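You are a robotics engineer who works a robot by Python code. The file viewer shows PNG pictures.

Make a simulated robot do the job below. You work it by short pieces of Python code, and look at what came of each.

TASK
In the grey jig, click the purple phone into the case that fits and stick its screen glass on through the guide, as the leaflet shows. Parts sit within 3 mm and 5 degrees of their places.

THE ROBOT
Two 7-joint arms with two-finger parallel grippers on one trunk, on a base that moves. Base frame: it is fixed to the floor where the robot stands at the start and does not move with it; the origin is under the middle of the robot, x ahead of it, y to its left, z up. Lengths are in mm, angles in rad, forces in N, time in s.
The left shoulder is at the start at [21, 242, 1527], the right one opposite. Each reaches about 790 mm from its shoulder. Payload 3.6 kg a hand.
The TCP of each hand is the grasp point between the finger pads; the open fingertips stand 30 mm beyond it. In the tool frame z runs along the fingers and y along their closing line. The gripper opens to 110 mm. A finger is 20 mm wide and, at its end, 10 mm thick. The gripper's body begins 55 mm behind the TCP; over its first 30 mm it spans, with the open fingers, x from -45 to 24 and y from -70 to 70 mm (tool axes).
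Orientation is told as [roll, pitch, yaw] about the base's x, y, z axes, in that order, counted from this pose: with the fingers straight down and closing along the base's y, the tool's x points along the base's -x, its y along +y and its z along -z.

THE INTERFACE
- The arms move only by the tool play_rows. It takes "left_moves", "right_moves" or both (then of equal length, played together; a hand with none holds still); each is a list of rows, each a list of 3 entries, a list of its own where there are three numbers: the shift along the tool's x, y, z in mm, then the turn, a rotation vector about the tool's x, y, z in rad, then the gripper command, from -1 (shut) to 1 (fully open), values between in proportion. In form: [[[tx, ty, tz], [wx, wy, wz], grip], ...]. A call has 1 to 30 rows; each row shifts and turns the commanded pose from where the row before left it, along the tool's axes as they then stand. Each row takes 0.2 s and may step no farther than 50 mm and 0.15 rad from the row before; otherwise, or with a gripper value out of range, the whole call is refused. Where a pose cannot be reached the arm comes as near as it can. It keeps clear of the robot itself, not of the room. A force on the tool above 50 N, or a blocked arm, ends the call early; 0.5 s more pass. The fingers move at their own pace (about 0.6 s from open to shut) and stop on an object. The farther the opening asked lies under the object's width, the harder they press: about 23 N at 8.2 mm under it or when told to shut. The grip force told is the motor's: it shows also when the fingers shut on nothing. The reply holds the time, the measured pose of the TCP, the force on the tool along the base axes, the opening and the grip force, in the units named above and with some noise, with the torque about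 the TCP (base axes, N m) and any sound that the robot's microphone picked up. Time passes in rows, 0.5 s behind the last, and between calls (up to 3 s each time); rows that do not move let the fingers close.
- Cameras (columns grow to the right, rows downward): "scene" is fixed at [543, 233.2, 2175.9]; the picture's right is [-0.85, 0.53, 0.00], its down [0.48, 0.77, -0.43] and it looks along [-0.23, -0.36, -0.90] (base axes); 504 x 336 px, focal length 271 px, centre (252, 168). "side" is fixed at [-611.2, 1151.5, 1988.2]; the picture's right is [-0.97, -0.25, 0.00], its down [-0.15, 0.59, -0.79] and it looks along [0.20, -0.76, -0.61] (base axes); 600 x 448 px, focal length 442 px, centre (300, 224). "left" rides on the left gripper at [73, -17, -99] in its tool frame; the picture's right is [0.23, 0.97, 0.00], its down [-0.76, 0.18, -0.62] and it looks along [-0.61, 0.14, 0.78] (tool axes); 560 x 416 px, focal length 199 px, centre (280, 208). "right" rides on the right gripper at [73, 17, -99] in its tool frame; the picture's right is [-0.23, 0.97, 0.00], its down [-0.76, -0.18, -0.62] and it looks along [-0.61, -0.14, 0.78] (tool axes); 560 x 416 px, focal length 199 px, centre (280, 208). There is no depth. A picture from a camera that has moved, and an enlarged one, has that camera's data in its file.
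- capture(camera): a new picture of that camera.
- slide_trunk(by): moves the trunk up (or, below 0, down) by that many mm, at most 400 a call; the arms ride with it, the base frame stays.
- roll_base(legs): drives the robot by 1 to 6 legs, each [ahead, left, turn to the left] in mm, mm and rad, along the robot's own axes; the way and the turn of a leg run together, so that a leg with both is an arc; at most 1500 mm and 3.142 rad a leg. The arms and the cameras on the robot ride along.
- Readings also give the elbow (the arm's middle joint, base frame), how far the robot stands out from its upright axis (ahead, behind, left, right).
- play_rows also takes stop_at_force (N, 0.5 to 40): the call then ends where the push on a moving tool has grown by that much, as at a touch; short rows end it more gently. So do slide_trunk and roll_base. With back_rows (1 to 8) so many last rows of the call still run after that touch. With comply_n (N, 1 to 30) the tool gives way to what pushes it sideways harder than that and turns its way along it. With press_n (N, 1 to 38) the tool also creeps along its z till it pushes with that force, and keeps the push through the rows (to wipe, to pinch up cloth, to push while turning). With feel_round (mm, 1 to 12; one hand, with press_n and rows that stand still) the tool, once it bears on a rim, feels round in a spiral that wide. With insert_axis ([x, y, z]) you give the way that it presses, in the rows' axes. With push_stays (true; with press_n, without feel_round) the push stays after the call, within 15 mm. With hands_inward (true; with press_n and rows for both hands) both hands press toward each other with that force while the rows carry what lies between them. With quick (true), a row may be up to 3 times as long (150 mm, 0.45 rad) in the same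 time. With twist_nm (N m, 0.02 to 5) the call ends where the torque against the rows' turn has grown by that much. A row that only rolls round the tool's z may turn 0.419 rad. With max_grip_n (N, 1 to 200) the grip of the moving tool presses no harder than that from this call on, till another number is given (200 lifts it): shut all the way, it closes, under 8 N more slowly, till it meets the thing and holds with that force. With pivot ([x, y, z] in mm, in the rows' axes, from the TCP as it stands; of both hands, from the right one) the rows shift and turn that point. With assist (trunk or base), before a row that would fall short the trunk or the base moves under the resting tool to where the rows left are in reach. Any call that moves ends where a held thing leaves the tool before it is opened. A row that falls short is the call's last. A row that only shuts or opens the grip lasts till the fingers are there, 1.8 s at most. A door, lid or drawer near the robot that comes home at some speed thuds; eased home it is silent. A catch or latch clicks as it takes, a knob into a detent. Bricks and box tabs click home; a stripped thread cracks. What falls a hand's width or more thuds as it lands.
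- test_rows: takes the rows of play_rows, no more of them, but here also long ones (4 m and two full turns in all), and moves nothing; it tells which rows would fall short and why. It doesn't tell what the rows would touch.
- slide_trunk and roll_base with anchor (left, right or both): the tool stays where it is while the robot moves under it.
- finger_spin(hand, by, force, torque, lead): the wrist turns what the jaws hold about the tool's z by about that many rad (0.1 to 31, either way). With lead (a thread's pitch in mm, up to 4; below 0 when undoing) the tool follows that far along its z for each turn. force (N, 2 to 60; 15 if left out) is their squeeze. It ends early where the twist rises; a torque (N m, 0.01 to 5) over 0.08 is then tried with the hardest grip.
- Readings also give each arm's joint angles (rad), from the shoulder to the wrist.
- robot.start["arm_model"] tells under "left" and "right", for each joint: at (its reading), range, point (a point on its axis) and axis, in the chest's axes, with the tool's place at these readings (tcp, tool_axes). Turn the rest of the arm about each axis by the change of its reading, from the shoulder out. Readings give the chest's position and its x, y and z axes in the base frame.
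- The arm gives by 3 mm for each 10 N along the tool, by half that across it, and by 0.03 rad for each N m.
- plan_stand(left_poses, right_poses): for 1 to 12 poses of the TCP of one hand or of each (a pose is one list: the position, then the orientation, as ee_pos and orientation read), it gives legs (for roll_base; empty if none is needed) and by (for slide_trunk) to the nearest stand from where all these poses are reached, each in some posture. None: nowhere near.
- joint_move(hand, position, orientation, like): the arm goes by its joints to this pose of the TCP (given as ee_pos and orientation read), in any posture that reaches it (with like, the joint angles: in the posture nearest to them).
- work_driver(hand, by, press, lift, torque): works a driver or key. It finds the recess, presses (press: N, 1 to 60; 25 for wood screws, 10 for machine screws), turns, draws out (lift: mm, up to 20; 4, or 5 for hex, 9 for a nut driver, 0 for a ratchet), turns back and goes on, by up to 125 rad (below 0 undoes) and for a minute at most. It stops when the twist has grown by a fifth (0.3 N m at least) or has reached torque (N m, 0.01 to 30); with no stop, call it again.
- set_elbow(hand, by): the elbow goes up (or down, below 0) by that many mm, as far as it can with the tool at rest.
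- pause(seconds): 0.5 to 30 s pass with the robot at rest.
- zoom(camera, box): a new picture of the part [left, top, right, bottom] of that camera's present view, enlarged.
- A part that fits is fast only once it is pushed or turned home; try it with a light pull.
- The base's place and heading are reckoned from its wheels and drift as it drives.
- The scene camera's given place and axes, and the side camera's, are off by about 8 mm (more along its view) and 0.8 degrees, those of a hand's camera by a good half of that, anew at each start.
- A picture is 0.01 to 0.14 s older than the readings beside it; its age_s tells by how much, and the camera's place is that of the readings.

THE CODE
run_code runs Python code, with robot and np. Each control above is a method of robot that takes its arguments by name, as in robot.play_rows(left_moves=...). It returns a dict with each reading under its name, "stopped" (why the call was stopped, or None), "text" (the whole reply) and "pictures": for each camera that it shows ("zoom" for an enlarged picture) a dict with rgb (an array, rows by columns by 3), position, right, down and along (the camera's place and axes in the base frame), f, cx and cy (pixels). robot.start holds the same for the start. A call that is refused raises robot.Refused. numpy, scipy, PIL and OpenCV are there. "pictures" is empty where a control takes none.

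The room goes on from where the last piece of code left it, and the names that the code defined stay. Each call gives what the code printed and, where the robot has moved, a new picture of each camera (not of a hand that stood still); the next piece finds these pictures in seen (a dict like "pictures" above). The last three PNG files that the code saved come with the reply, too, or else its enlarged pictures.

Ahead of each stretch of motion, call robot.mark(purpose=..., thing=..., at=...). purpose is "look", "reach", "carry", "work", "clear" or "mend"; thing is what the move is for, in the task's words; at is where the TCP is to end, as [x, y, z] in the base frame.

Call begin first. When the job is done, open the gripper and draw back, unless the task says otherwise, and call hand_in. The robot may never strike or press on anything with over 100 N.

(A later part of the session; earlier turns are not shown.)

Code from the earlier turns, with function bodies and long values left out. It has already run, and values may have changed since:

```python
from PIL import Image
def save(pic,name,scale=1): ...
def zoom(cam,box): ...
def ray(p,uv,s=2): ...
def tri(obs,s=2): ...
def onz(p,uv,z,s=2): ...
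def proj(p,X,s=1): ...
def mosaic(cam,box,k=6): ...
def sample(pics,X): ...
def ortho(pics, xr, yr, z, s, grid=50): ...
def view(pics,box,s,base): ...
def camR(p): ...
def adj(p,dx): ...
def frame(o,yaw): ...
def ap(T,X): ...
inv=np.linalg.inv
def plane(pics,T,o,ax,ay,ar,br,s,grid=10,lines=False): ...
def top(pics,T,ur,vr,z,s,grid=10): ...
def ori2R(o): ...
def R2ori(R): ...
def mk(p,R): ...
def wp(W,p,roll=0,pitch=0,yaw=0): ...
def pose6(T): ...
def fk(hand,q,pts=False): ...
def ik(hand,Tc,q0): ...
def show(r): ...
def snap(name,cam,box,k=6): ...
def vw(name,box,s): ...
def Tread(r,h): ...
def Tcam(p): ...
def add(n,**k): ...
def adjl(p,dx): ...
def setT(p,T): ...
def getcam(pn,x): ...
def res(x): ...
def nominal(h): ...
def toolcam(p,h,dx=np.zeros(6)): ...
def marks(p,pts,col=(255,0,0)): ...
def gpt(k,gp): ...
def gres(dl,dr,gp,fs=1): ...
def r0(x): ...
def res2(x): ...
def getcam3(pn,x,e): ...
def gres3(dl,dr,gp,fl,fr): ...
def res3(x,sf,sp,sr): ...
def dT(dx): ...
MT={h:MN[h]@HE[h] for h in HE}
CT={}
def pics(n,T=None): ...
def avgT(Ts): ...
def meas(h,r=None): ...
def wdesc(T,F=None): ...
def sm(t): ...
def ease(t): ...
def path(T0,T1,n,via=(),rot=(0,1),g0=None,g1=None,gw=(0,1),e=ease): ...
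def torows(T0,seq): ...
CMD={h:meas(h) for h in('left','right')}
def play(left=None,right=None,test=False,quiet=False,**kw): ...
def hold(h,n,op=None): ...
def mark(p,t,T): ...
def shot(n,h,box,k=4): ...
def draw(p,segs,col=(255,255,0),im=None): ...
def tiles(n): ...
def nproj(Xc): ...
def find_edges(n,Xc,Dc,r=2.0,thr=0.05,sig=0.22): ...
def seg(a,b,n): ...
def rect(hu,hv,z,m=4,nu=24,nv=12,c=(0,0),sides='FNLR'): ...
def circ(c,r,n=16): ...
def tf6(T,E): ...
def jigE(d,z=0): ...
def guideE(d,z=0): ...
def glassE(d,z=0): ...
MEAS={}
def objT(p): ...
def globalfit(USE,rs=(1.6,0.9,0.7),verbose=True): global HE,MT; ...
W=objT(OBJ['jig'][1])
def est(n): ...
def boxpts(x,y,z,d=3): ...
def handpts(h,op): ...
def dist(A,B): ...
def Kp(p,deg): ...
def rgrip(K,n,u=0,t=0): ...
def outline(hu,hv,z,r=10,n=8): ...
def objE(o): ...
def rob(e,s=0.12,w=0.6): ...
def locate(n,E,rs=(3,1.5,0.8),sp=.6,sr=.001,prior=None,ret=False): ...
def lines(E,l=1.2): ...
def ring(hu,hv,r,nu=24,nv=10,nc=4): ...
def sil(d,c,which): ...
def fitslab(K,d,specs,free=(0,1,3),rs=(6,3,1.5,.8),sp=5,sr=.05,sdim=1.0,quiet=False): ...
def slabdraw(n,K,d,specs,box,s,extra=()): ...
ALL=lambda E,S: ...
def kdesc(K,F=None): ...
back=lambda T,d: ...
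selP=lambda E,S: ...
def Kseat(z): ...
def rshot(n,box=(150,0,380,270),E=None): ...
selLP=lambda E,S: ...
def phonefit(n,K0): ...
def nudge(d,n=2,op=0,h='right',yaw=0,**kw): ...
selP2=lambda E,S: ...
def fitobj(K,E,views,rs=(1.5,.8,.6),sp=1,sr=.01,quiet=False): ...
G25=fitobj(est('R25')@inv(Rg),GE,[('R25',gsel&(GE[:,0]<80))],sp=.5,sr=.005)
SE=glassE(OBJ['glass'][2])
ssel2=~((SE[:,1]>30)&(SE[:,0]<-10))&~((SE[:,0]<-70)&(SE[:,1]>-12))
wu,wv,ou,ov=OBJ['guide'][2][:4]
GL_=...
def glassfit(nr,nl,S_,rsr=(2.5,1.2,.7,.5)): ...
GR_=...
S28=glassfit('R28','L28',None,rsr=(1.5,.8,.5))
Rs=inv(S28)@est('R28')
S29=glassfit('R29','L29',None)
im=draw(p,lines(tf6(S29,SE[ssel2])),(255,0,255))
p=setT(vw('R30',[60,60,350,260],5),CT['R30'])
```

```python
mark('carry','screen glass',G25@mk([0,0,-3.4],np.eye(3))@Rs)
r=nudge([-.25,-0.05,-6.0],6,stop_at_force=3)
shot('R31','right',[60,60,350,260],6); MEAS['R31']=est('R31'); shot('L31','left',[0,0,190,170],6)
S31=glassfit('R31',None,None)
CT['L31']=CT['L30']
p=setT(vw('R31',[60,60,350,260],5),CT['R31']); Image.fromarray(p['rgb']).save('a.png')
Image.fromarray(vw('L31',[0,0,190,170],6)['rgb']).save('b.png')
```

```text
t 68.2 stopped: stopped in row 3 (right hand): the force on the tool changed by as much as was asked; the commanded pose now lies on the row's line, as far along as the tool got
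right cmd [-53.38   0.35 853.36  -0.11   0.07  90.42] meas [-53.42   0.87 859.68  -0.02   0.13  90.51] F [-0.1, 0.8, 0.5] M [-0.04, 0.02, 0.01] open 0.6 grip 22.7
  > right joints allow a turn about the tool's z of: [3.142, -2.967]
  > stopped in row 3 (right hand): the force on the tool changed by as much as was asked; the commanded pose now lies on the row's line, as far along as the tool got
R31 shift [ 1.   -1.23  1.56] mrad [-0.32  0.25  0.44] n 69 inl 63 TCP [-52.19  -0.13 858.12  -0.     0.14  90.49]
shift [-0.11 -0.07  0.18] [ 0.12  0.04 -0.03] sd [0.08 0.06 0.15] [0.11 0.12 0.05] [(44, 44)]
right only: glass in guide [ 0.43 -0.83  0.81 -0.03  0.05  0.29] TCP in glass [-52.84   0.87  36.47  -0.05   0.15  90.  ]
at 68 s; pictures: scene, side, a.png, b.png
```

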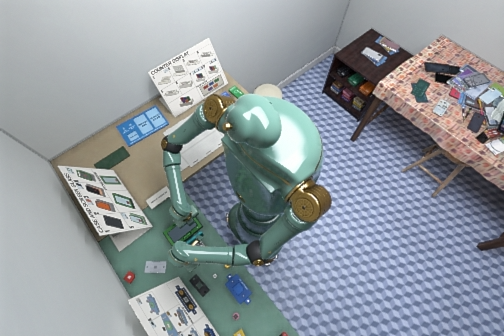

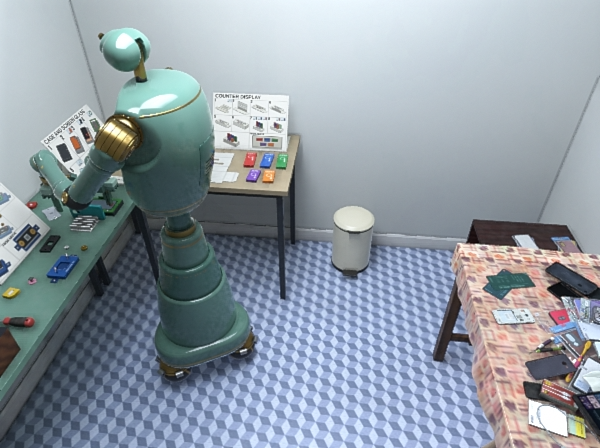

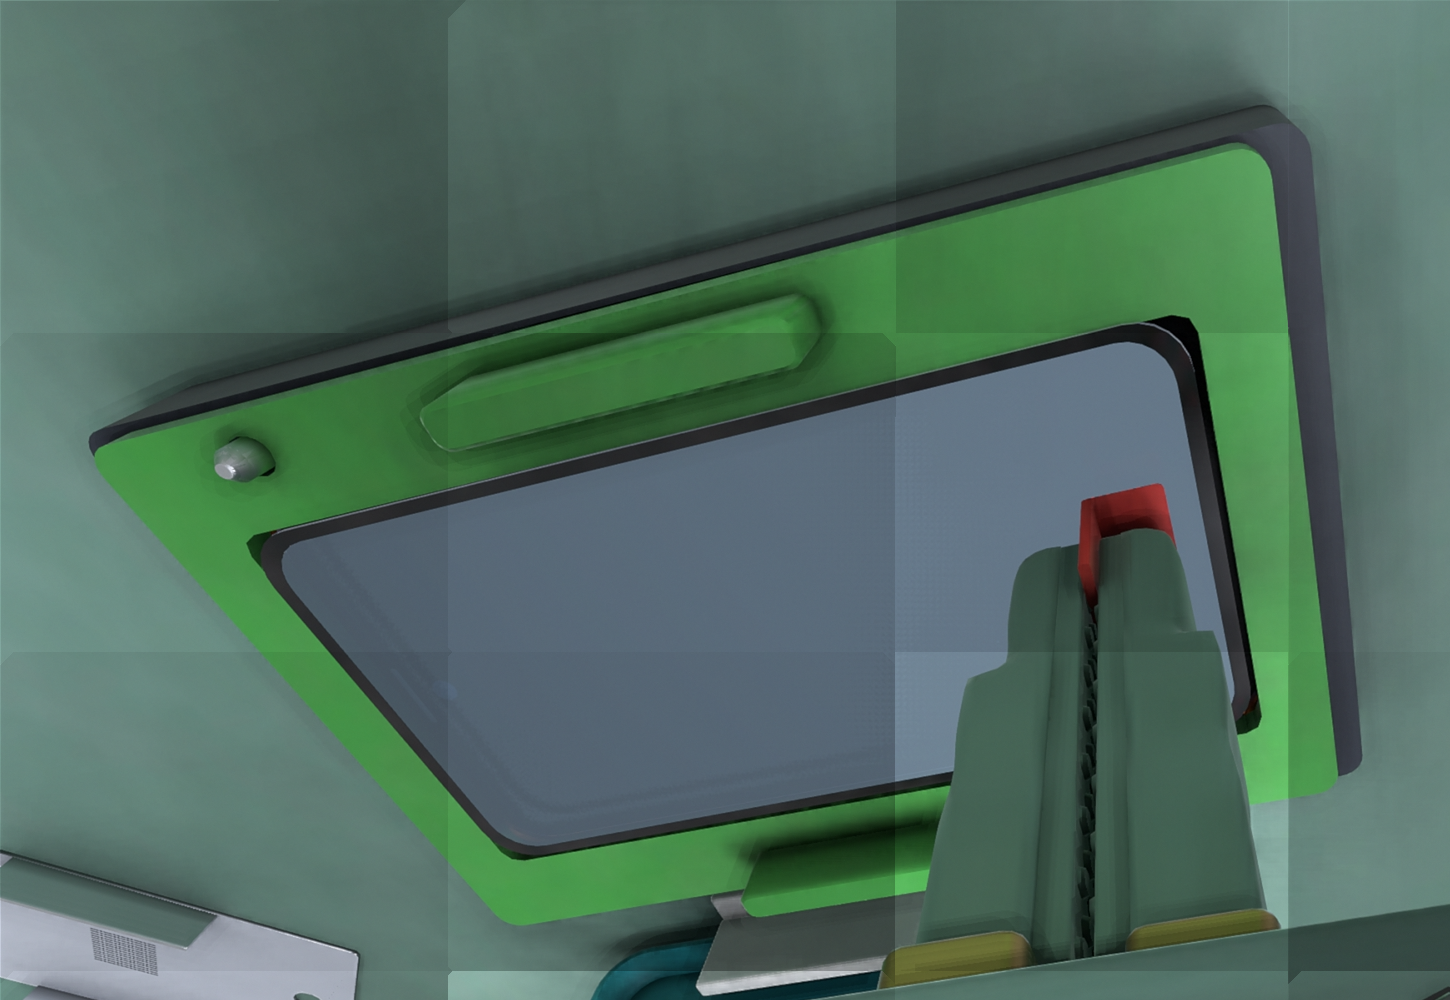

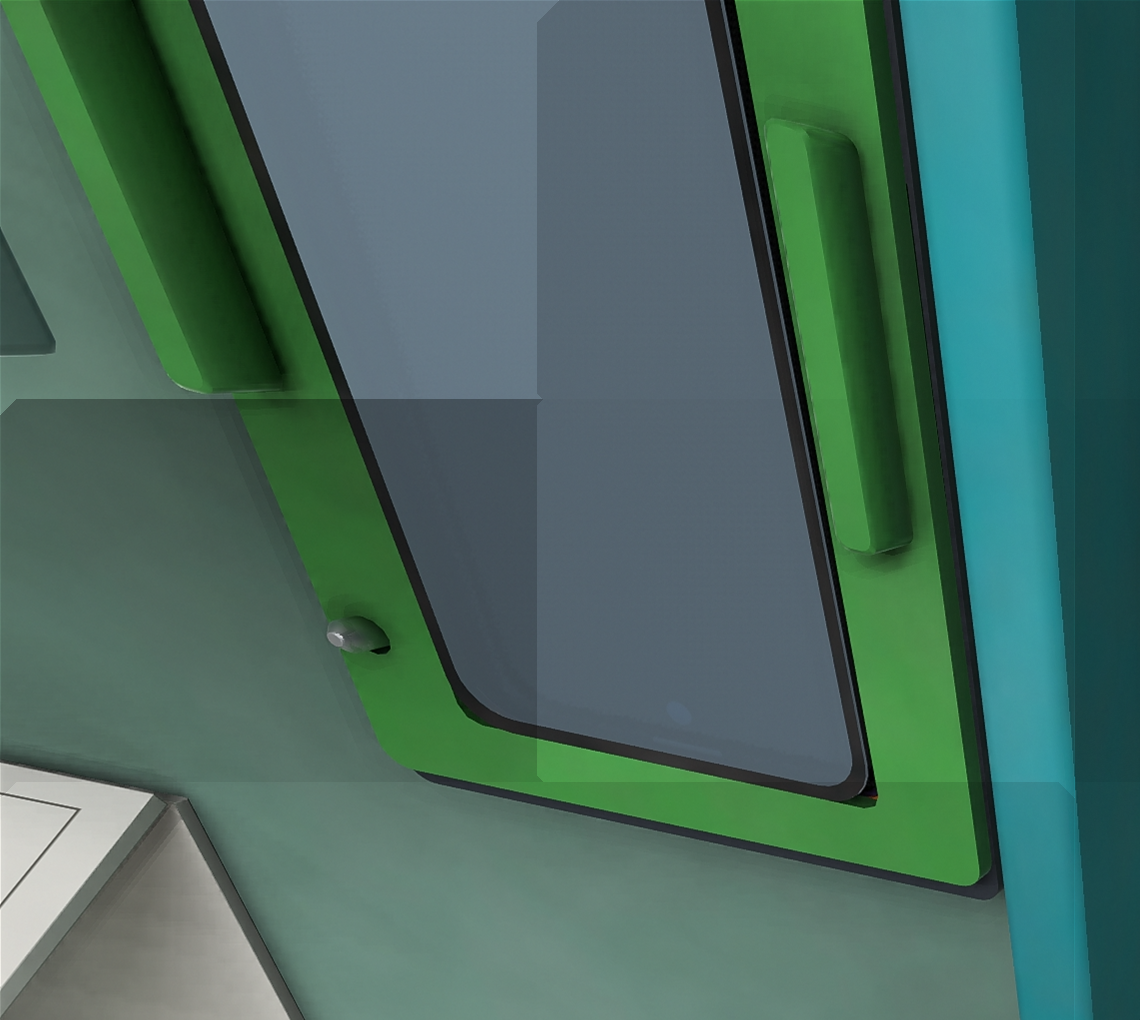

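```python
mark('mend','screen glass',G25@mk([0,0,.8],np.eye(3))@Rs)
r=nudge([-.35,.45,0.0],2,yaw=-.05)
shot('R32','right',[60,60,350,260],6); MEAS['R32']=est('R32'); shot('L32','left',[0,0,190,170],6)
S32=glassfit('R32','L32',None)
p=setT(vw('R32',[60,60,350,260],5),CT['R32']); Image.fromarray(p['rgb']).save('a.png')
Image.fromarray(vw('L32',[0,0,190,170],6)['rgb']).save('b.png')
```

```text
t 69.1 stopped: None
right cmd [-53.77   1.32 859.68  -0.02   0.13  90.46] meas [-54.18   1.03 859.24  -0.02   0.19  90.59] F [0.5, -0.7, 1.2] M [-0.08, -0.02, -0.01] open 0.6 grip 22.3
  > right joints allow a turn about the tool's z of: [3.142, -2.967]
R32 shift [ 0.97 -1.76  1.16] mrad [ 0.13  0.42 -0.94] n 69 inl 63 TCP [-52.4    0.07 858.08  -0.03   0.21  90.65]
L32 shift [0.12 0.19 0.7 ] mrad [-0.23  0.15 -0.3 ] n 54 inl 54 TCP [ 39.47 177.24 953.3   -0.39   0.38   0.04]
shift [-0.12  0.    0.09] [ 0.11 -0.01  0.03] sd [0.08 0.06 0.15] [0.12 0.12 0.05] [(44, 41)]
right only: glass in guide [ 0.23 -0.46  0.71 -0.11 -0.02  0.51] TCP in glass [-52.8    0.84  36.6   -0.01   0.13  89.94]
shift [ 0.05  0.05 -0.22] [-0.12 -0.15 -0.05] sd [0.08 0.02 0.05] [0.07 0.08 0.04] [(44, 41), (38, 35)]
both: glass in guide [ 0.28 -0.41  0.49 -0.23 -0.17  0.46]
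at 69 s; pictures: scene, side, a.png, b.png
```

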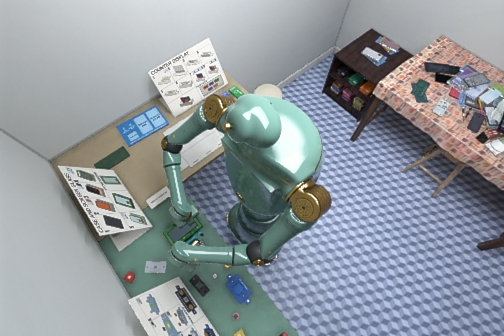

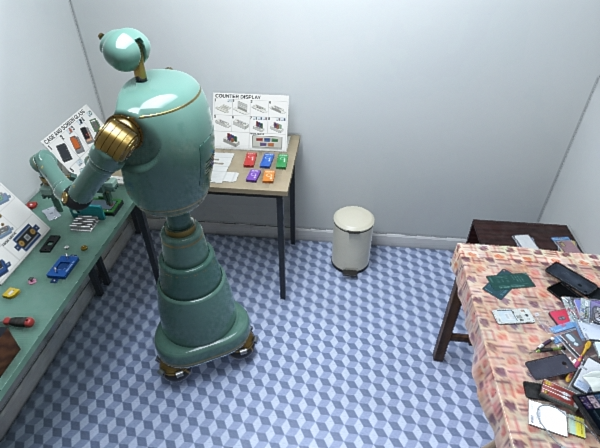

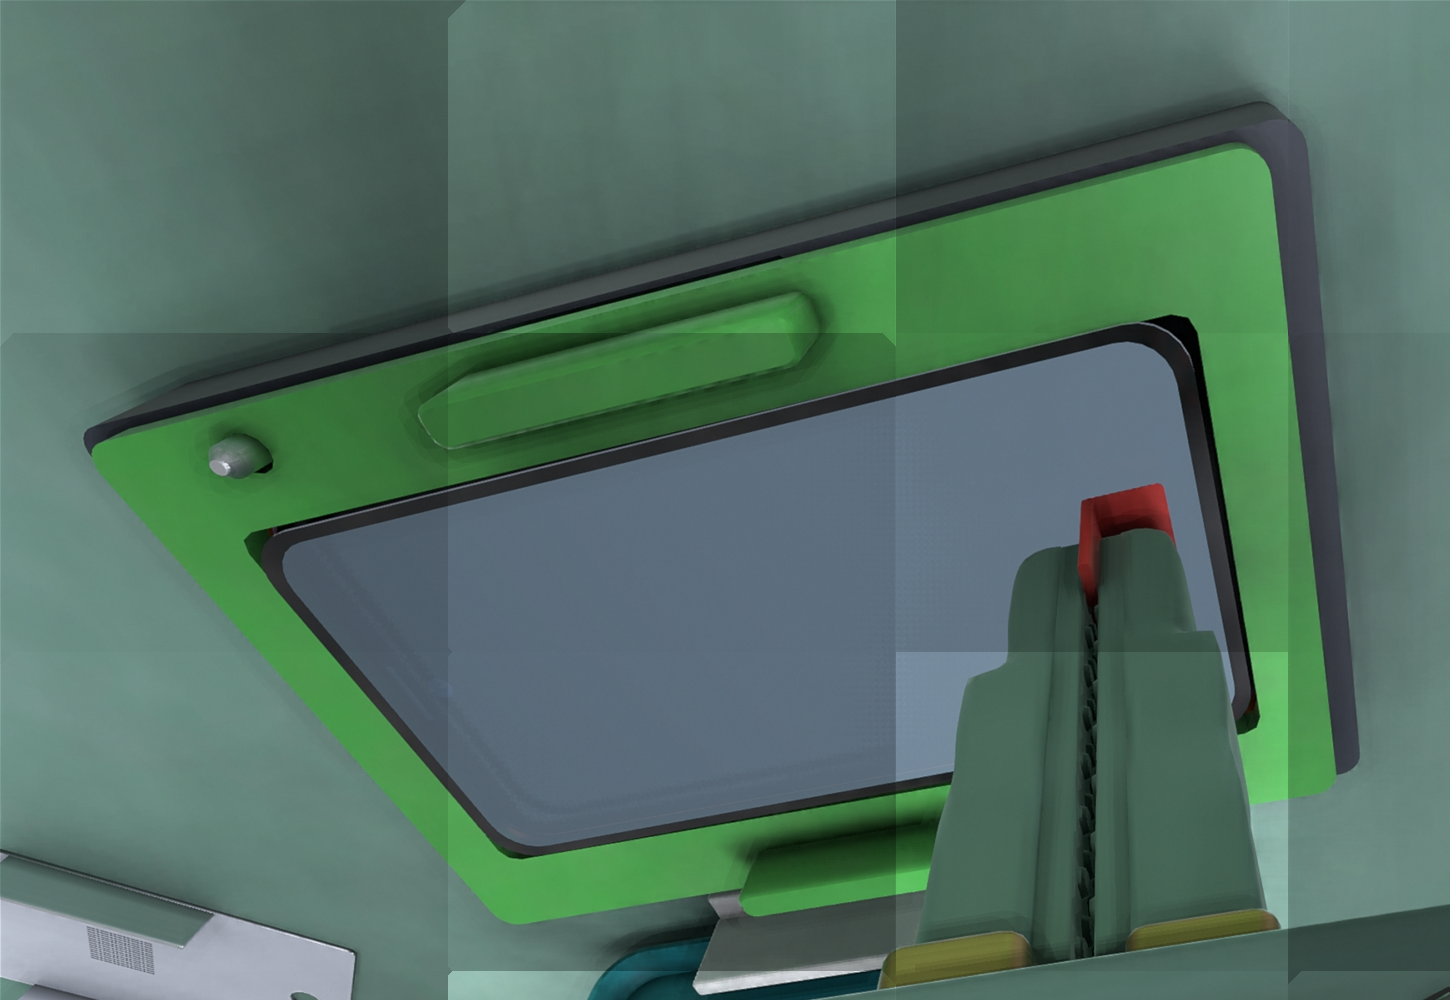

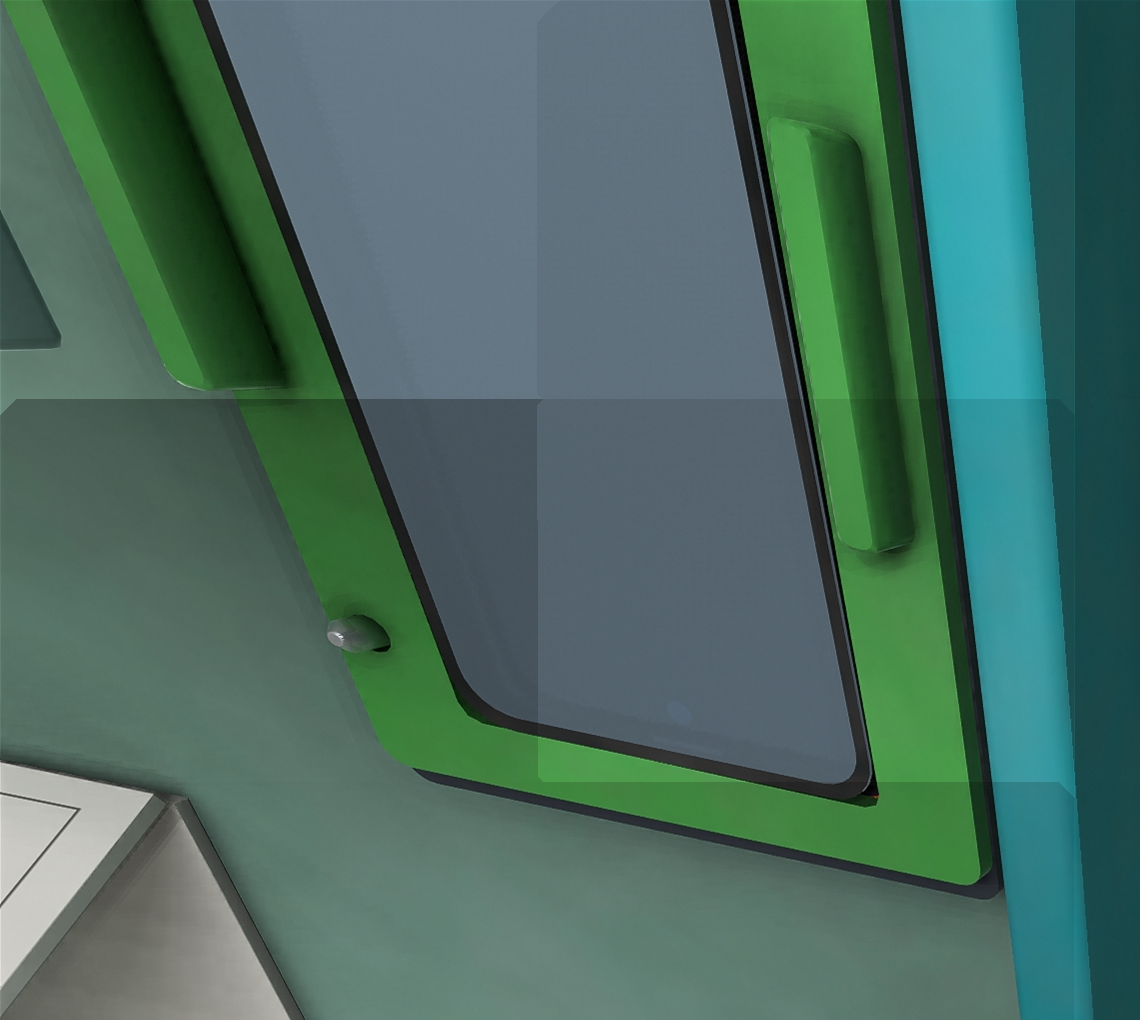

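```python
mark('mend','screen glass',G25@mk([0,0,.2],np.eye(3))@Rs)
r=nudge([-.1,.65,-0.3],3,yaw=-.3,stop_at_force=4)
shot('R33','right',[60,60,350,260],6); MEAS['R33']=est('R33'); shot('L33','left',[0,0,190,170],6)
S33=glassfit('R33','L33',None)
p=setT(vw('R33',[60,60,350,260],5),CT['R33']); Image.fromarray(p['rgb']).save('a.png')
Image.fromarray(vw('L33',[0,0,190,170],6)['rgb']).save('b.png')
```

```text
t 70.0 stopped: None
right cmd [-53.87   1.97 859.38  -0.02   0.13  90.16] meas [-52.87   2.36 859.11   0.01   0.13  90.04] F [0.7, -0.1, 0.3] M [-0.01, 0.04, -0.01] open 0.6 grip 22.4
  > right joints allow a turn about the tool's z of: [3.142, -2.967]
R33 shift [ 0.78 -0.51  1.22] mrad [ 0.53  0.67 -2.43] n 69 inl 69 TCP [-52.36   1.58 857.89  -0.02   0.17  90.18]
L33 shift [0.01 0.15 0.69] mrad [-0.14  0.2  -0.5 ] n 54 inl 54 TCP [ 39.57 177.2  953.32  -0.39   0.38   0.05]
shift [-0.12 -0.03  0.05] [ 0.04 -0.03 -0.04] sd [0.09 0.06 0.15] [0.11 0.12 0.05] [(44, 44)]
right only: glass in guide [ 0.27  0.62  0.47 -0.13 -0.04 -0.03] TCP in glass [-52.79   0.76  36.67   0.01   0.07  90.01]
shift [ 0.13  0.04 -0.13] [-0.12 -0.05  0.01] sd [0.1  0.03 0.06] [0.08 0.09 0.05] [(44, 44), (38, 38)]
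both: glass in guide [ 0.4   0.66  0.34 -0.25 -0.09 -0.02]
at 70 s; pictures: scene, side, a.png, b.png
```

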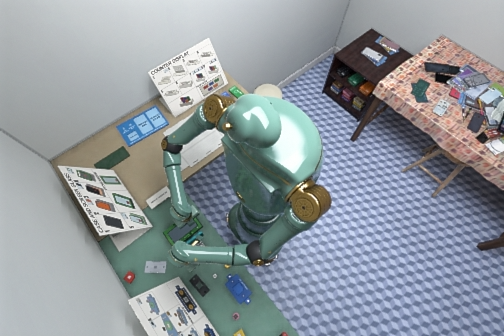

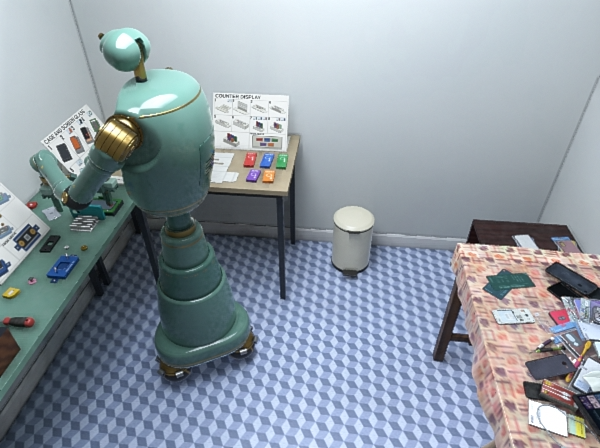

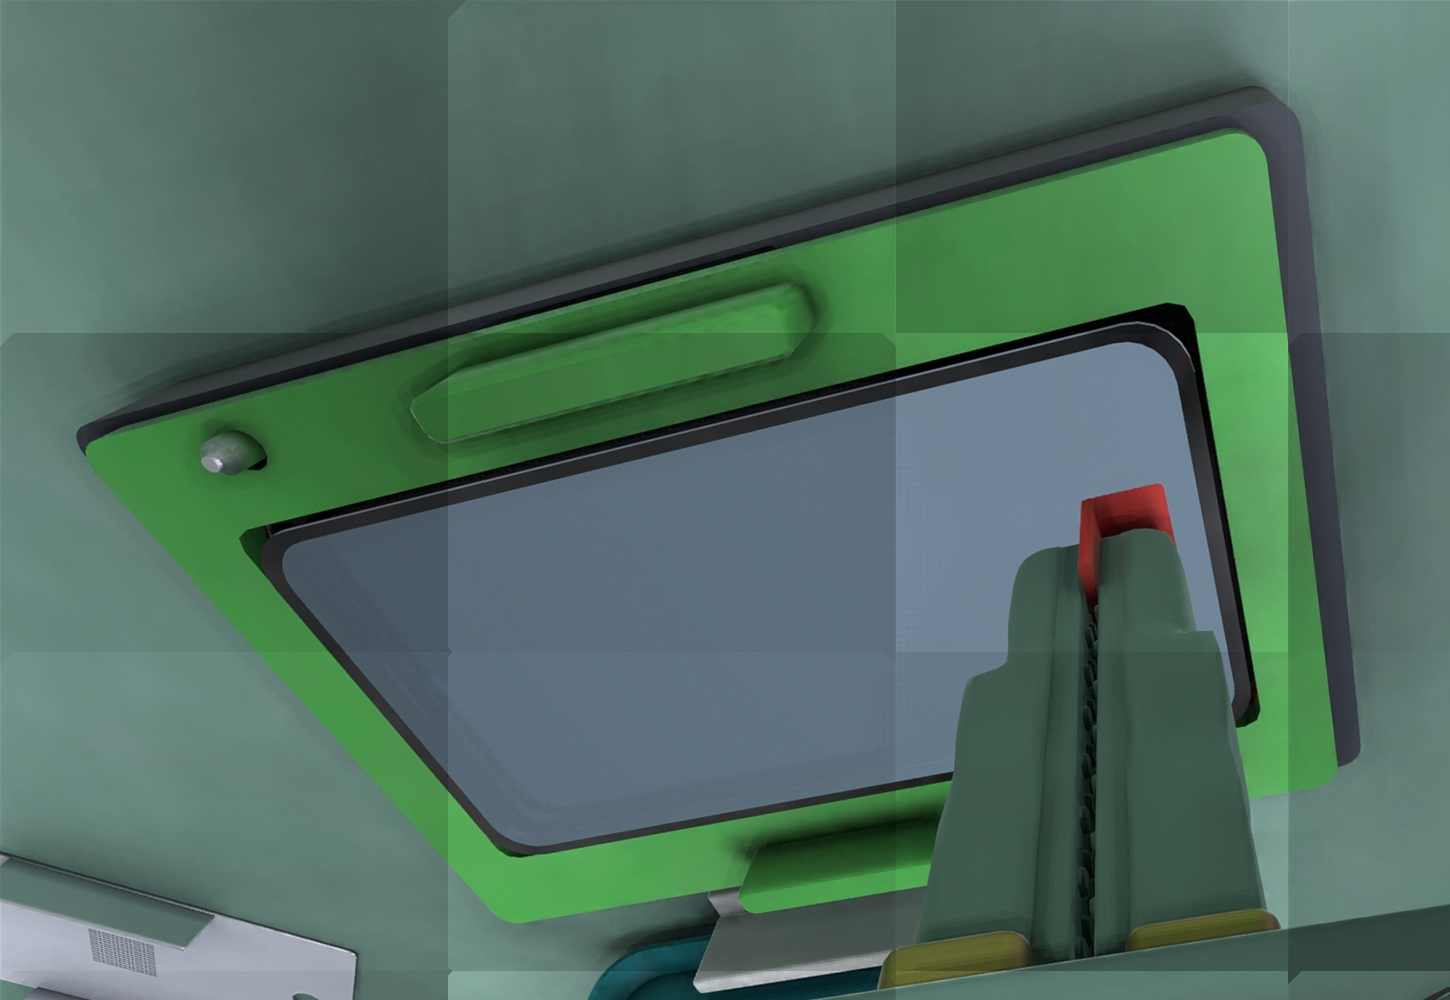

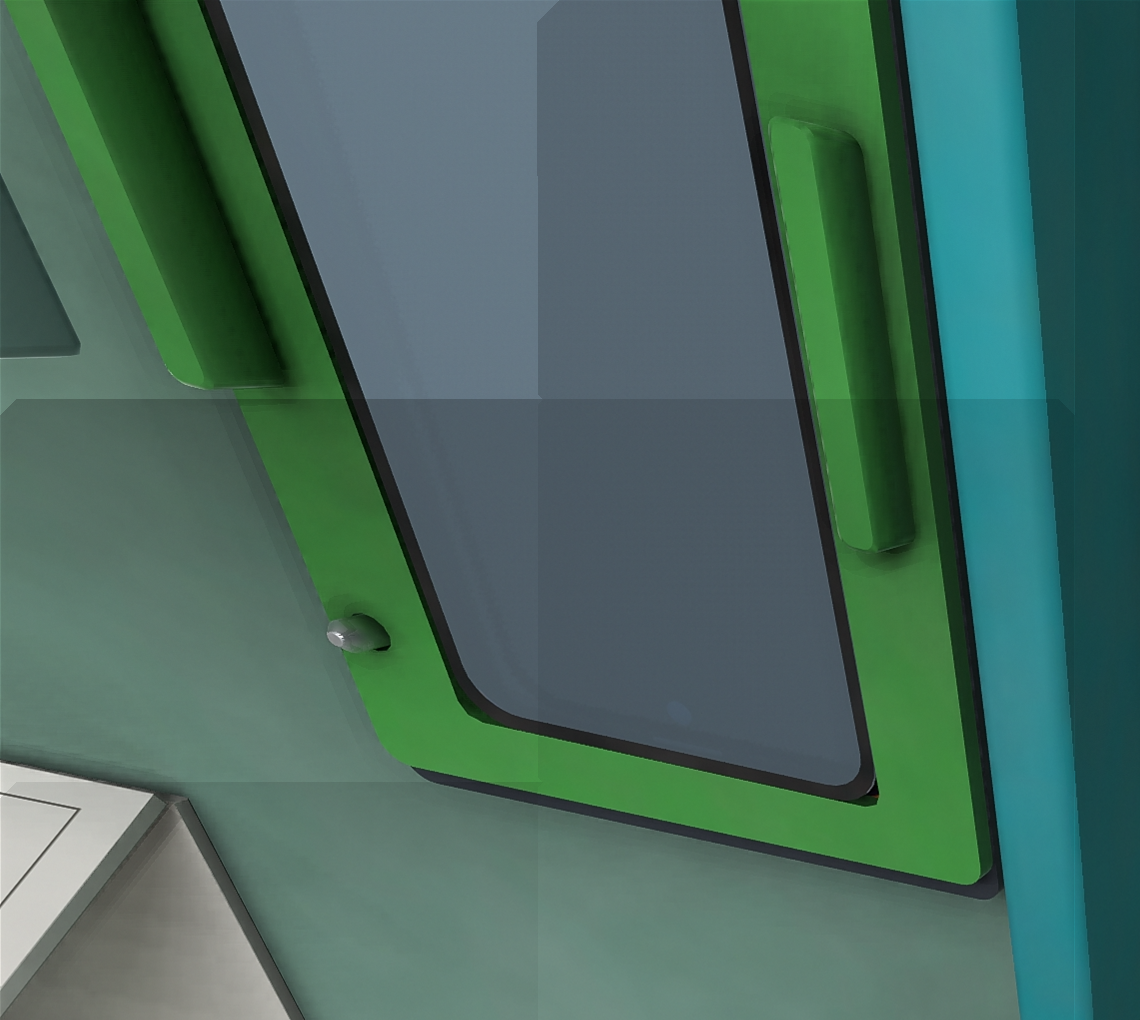

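```python
mark('carry','screen glass',G25@mk([0,0,-3.4],np.eye(3))@Rs)
r=nudge([-.25,-.25,-5.4],6,stop_at_force=4)
shot('R34','right',[60,60,350,260],6); MEAS['R34']=est('R34'); shot('L34','left',[0,0,190,170],6)
locate('R34',tf6(G25,GR_),rs=(2.5,1.2,.7,.5),sp=1.5,sr=.001); print('glass in guide',kdesc(est('R34')@inv(Rs),G25))
CT['L34']=CT['L33']
p=setT(vw('R34',[60,60,350,260],5),CT['R34']); Image.fromarray(p['rgb']).save('a.png')
Image.fromarray(vw('L34',[0,0,190,170],6)['rgb']).save('b.png')
```

```text
t 71.7 stopped: None
right cmd [-54.12   1.72 853.98  -0.02   0.13  90.16] meas [-54.53   2.77 854.04   0.01   0.18  90.09] F [-0.1, -0.1, 1.0] M [0.01, -0.01, 0.01] open 0.6 grip 23.5
  > right joints allow a turn about the tool's z of: [3.142, -2.967]
R34 shift [ 1.36 -1.65  1.1 ] mrad [ 0.49  0.58 -2.08] n 69 inl 69 TCP [-52.88   1.41 852.94  -0.02   0.21  90.21]
glass in guide [-0.13  0.47 -4.53 -0.22 -0.    0.04]
at 72 s; pictures: scene, right, side, a.png, b.png
```

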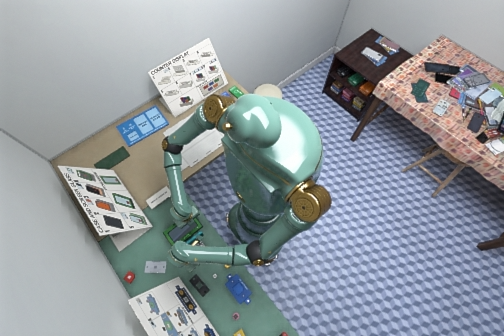

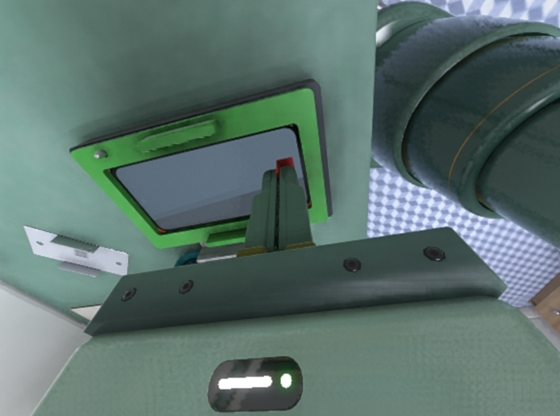

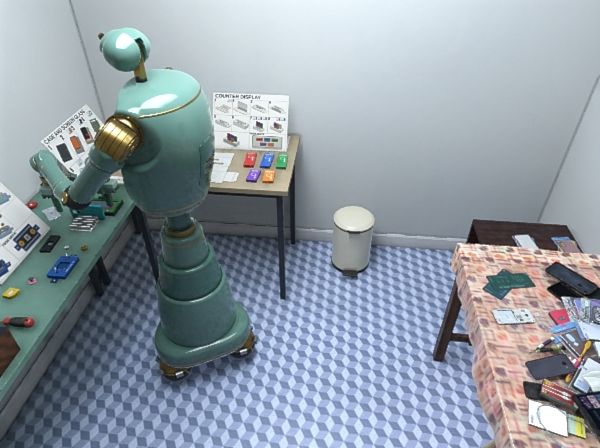

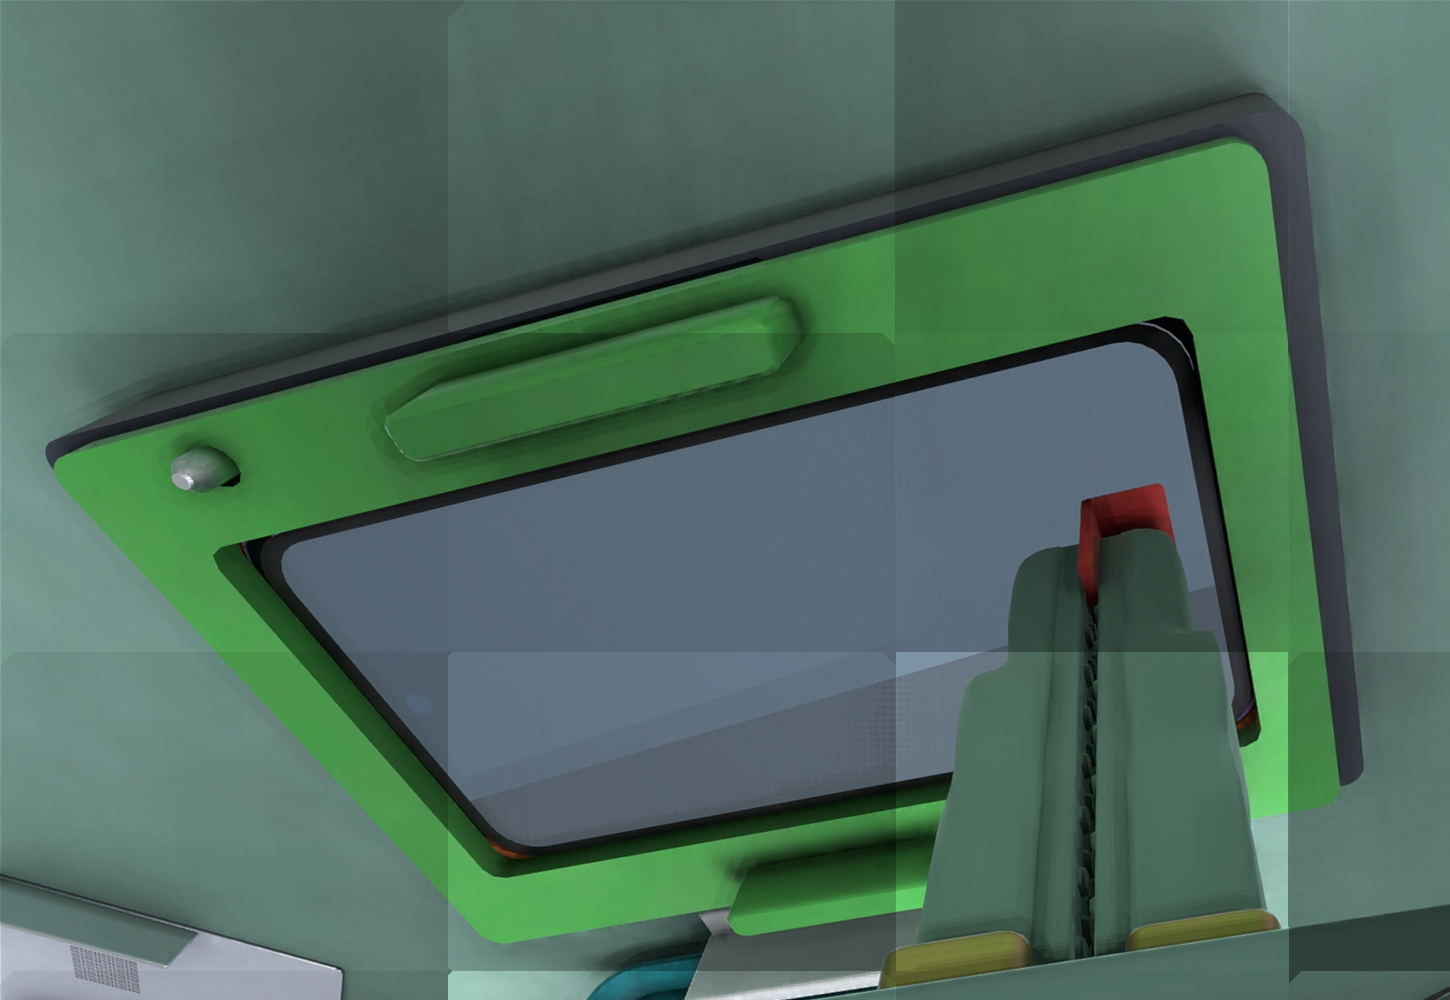

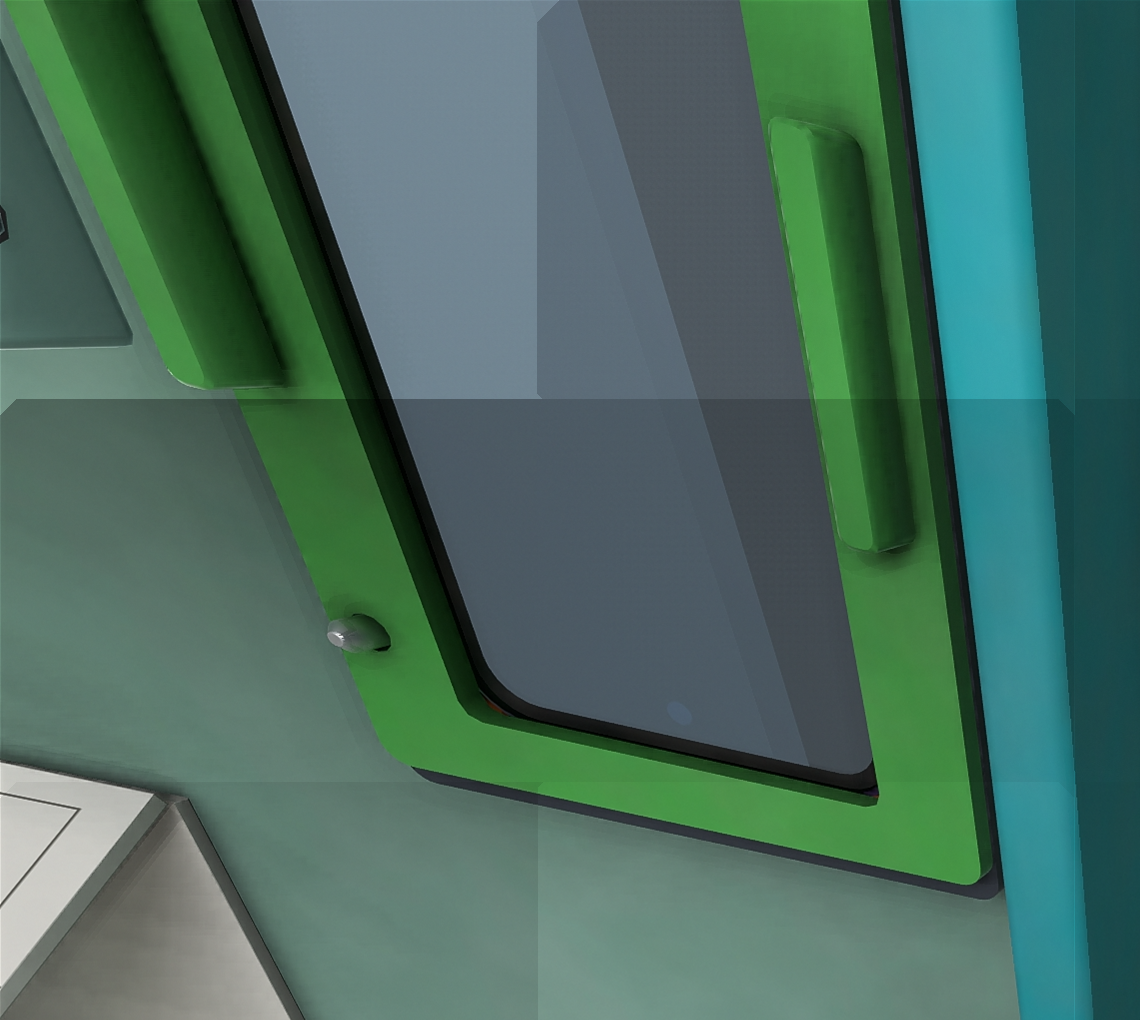

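```python
mark('work','screen glass',est('R34'))
r=play(right=hold('right',6,0),press_n=10)
print(r.get('right_mean force'))
shot('R35','right',[60,60,350,260],6); MEAS['R35']=est('R35'); shot('L35','left',[0,0,190,170],6)
locate('R35',tf6(G25,GR_),rs=(2.5,1.2,.7,.5),sp=1.5,sr=.001); print('glass in guide',kdesc(est('R35')@inv(Rs),G25))
p=setT(vw('R35',[60,60,350,260],5),CT['R35']); Image.fromarray(p['rgb']).save('a.png')
Image.fromarray(vw('L35',[0,0,190,170],6)['rgb']).save('b.png')
```

```text
t 73.0 stopped: None
right cmd [-54.12   1.72 853.98  -0.02   0.13  90.16] meas [-54.25   2.92 853.77  -0.1    0.17  90.08] F [-1.2, 0.1, 8.4] M [-0.04, 0.0, -0.03] open 0.6 grip 22.7
  > right joints allow a turn about the tool's z of: [3.142, -2.967]
[-1.59, -1.29, 8.9]
R35 shift [ 1.37 -1.62  1.04] mrad [ 0.41  0.16 -1.46] n 69 inl 69 TCP [-52.63   1.54 852.73  -0.12   0.18  90.16]
glass in guide [ 0.19  0.58 -4.64 -0.18 -0.11 -0.  ]
at 73 s; pictures: scene, side, a.png, b.png
```

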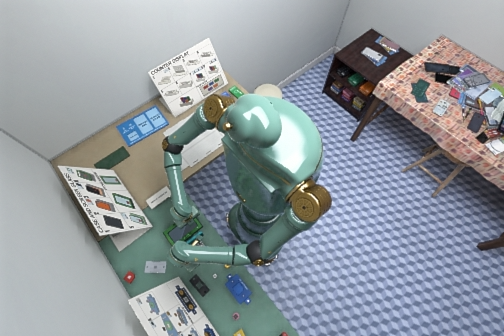

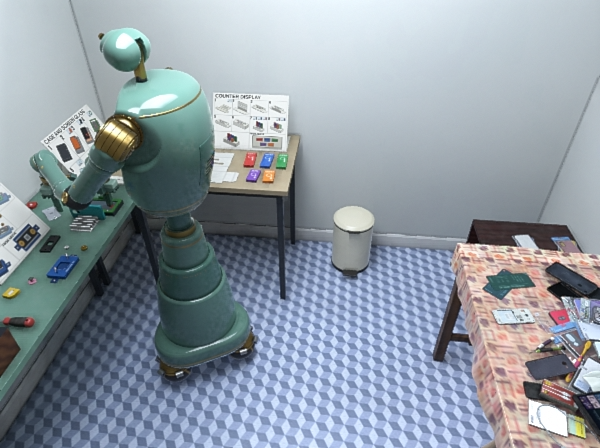

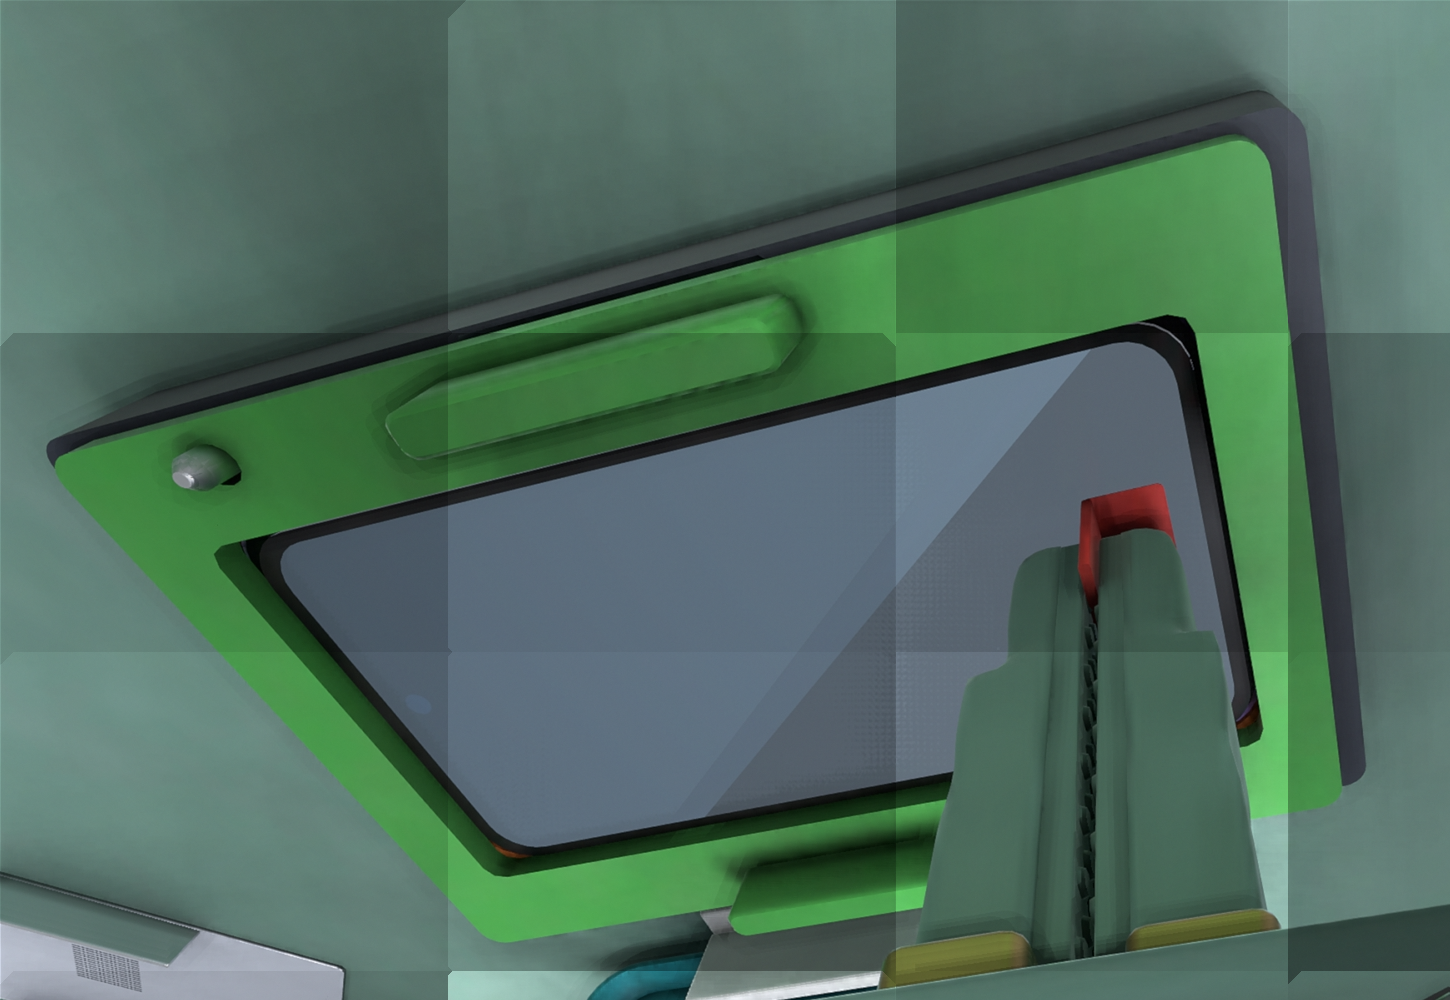

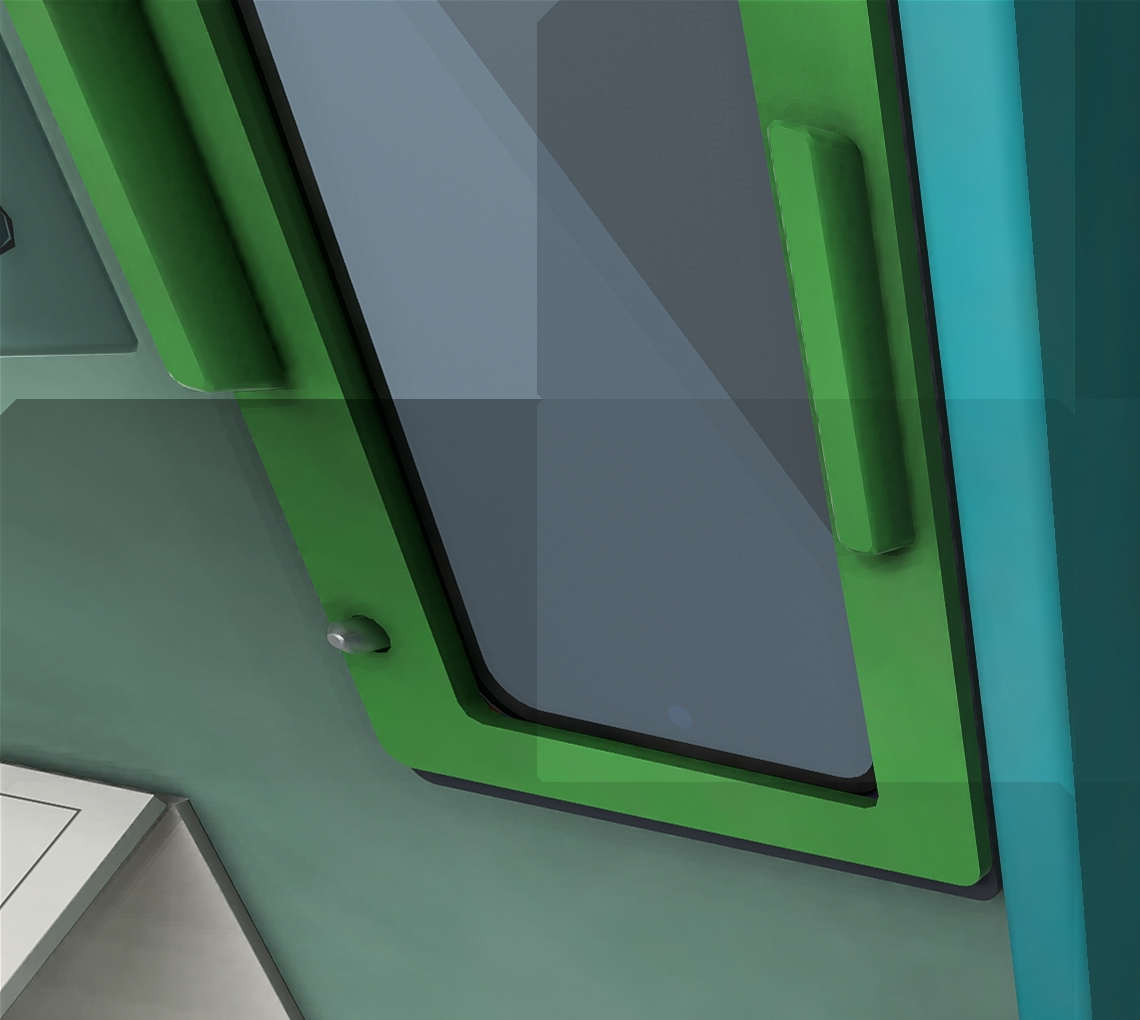

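```python
CMD['right']=est('R35'); T0=CMD['right']; p0=T0[:3,3]
CMD['right']=mk(p0+[0,0,-3],T0[:3,:3])      # the aim lies about 3 mm under the hand after the press
Tp=wp(W,[0,0.5,852],yaw=np.pi/2)
mark('clear','screen glass',mk(p0+[0,0,22],np.eye(3)))
r=play(right=[(T0,10)])
sr=path(T0,Tp,8,via=[p0+[0,0,32],p0+[0,0,42],ap(W,[0,0,885])],g0=10,g1=0,gw=(.55,.75))
TAB=ap(G25,boxpts((-53.5,-52),(-11.5,12.5),(-4.5,15.2),1))
print([ (wdesc(B)[[0,2]].round().tolist(),dist(ap(B@mk([0,0,1.8],np.eye(3)),handpts('right',ob)),TAB).round(1)) for B,ob in sr])
play(right=sr,test=True)
Image.fromarray(zoom('right',[200,100,340,204])['rgb']).save('a.png')
```

```text
t 73.8 stopped: None
right cmd [-52.63   1.54 852.73  -0.12   0.18  90.16] meas [-54.62   2.13 852.09  -0.07   0.18  90.07] F [0.0, -0.2, 0.0] M [0.01, 0.02, -0.03] open 9.2 grip 0.1
  > right joints allow a turn about the tool's z of: [3.142, -2.967]
[([-53.0, 861.0], np.float64(4.2)), ([-51.0, 872.0], np.float64(5.4)), ([-47.0, 881.0], np.float64(13.3)), ([-36.0, 885.0], np.float64(16.7)), ([-22.0, 881.0], np.float64(21.5)), ([-9.0, 872.0], np.float64(33.4)), ([-1.0, 861.0], np.float64(40.3)), ([0.0, 852.0], np.float64(38.5))]
right_moves max step 15.9 0.001
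every row is in reach
at 74 s; pictures: scene, right, side, a.png
```

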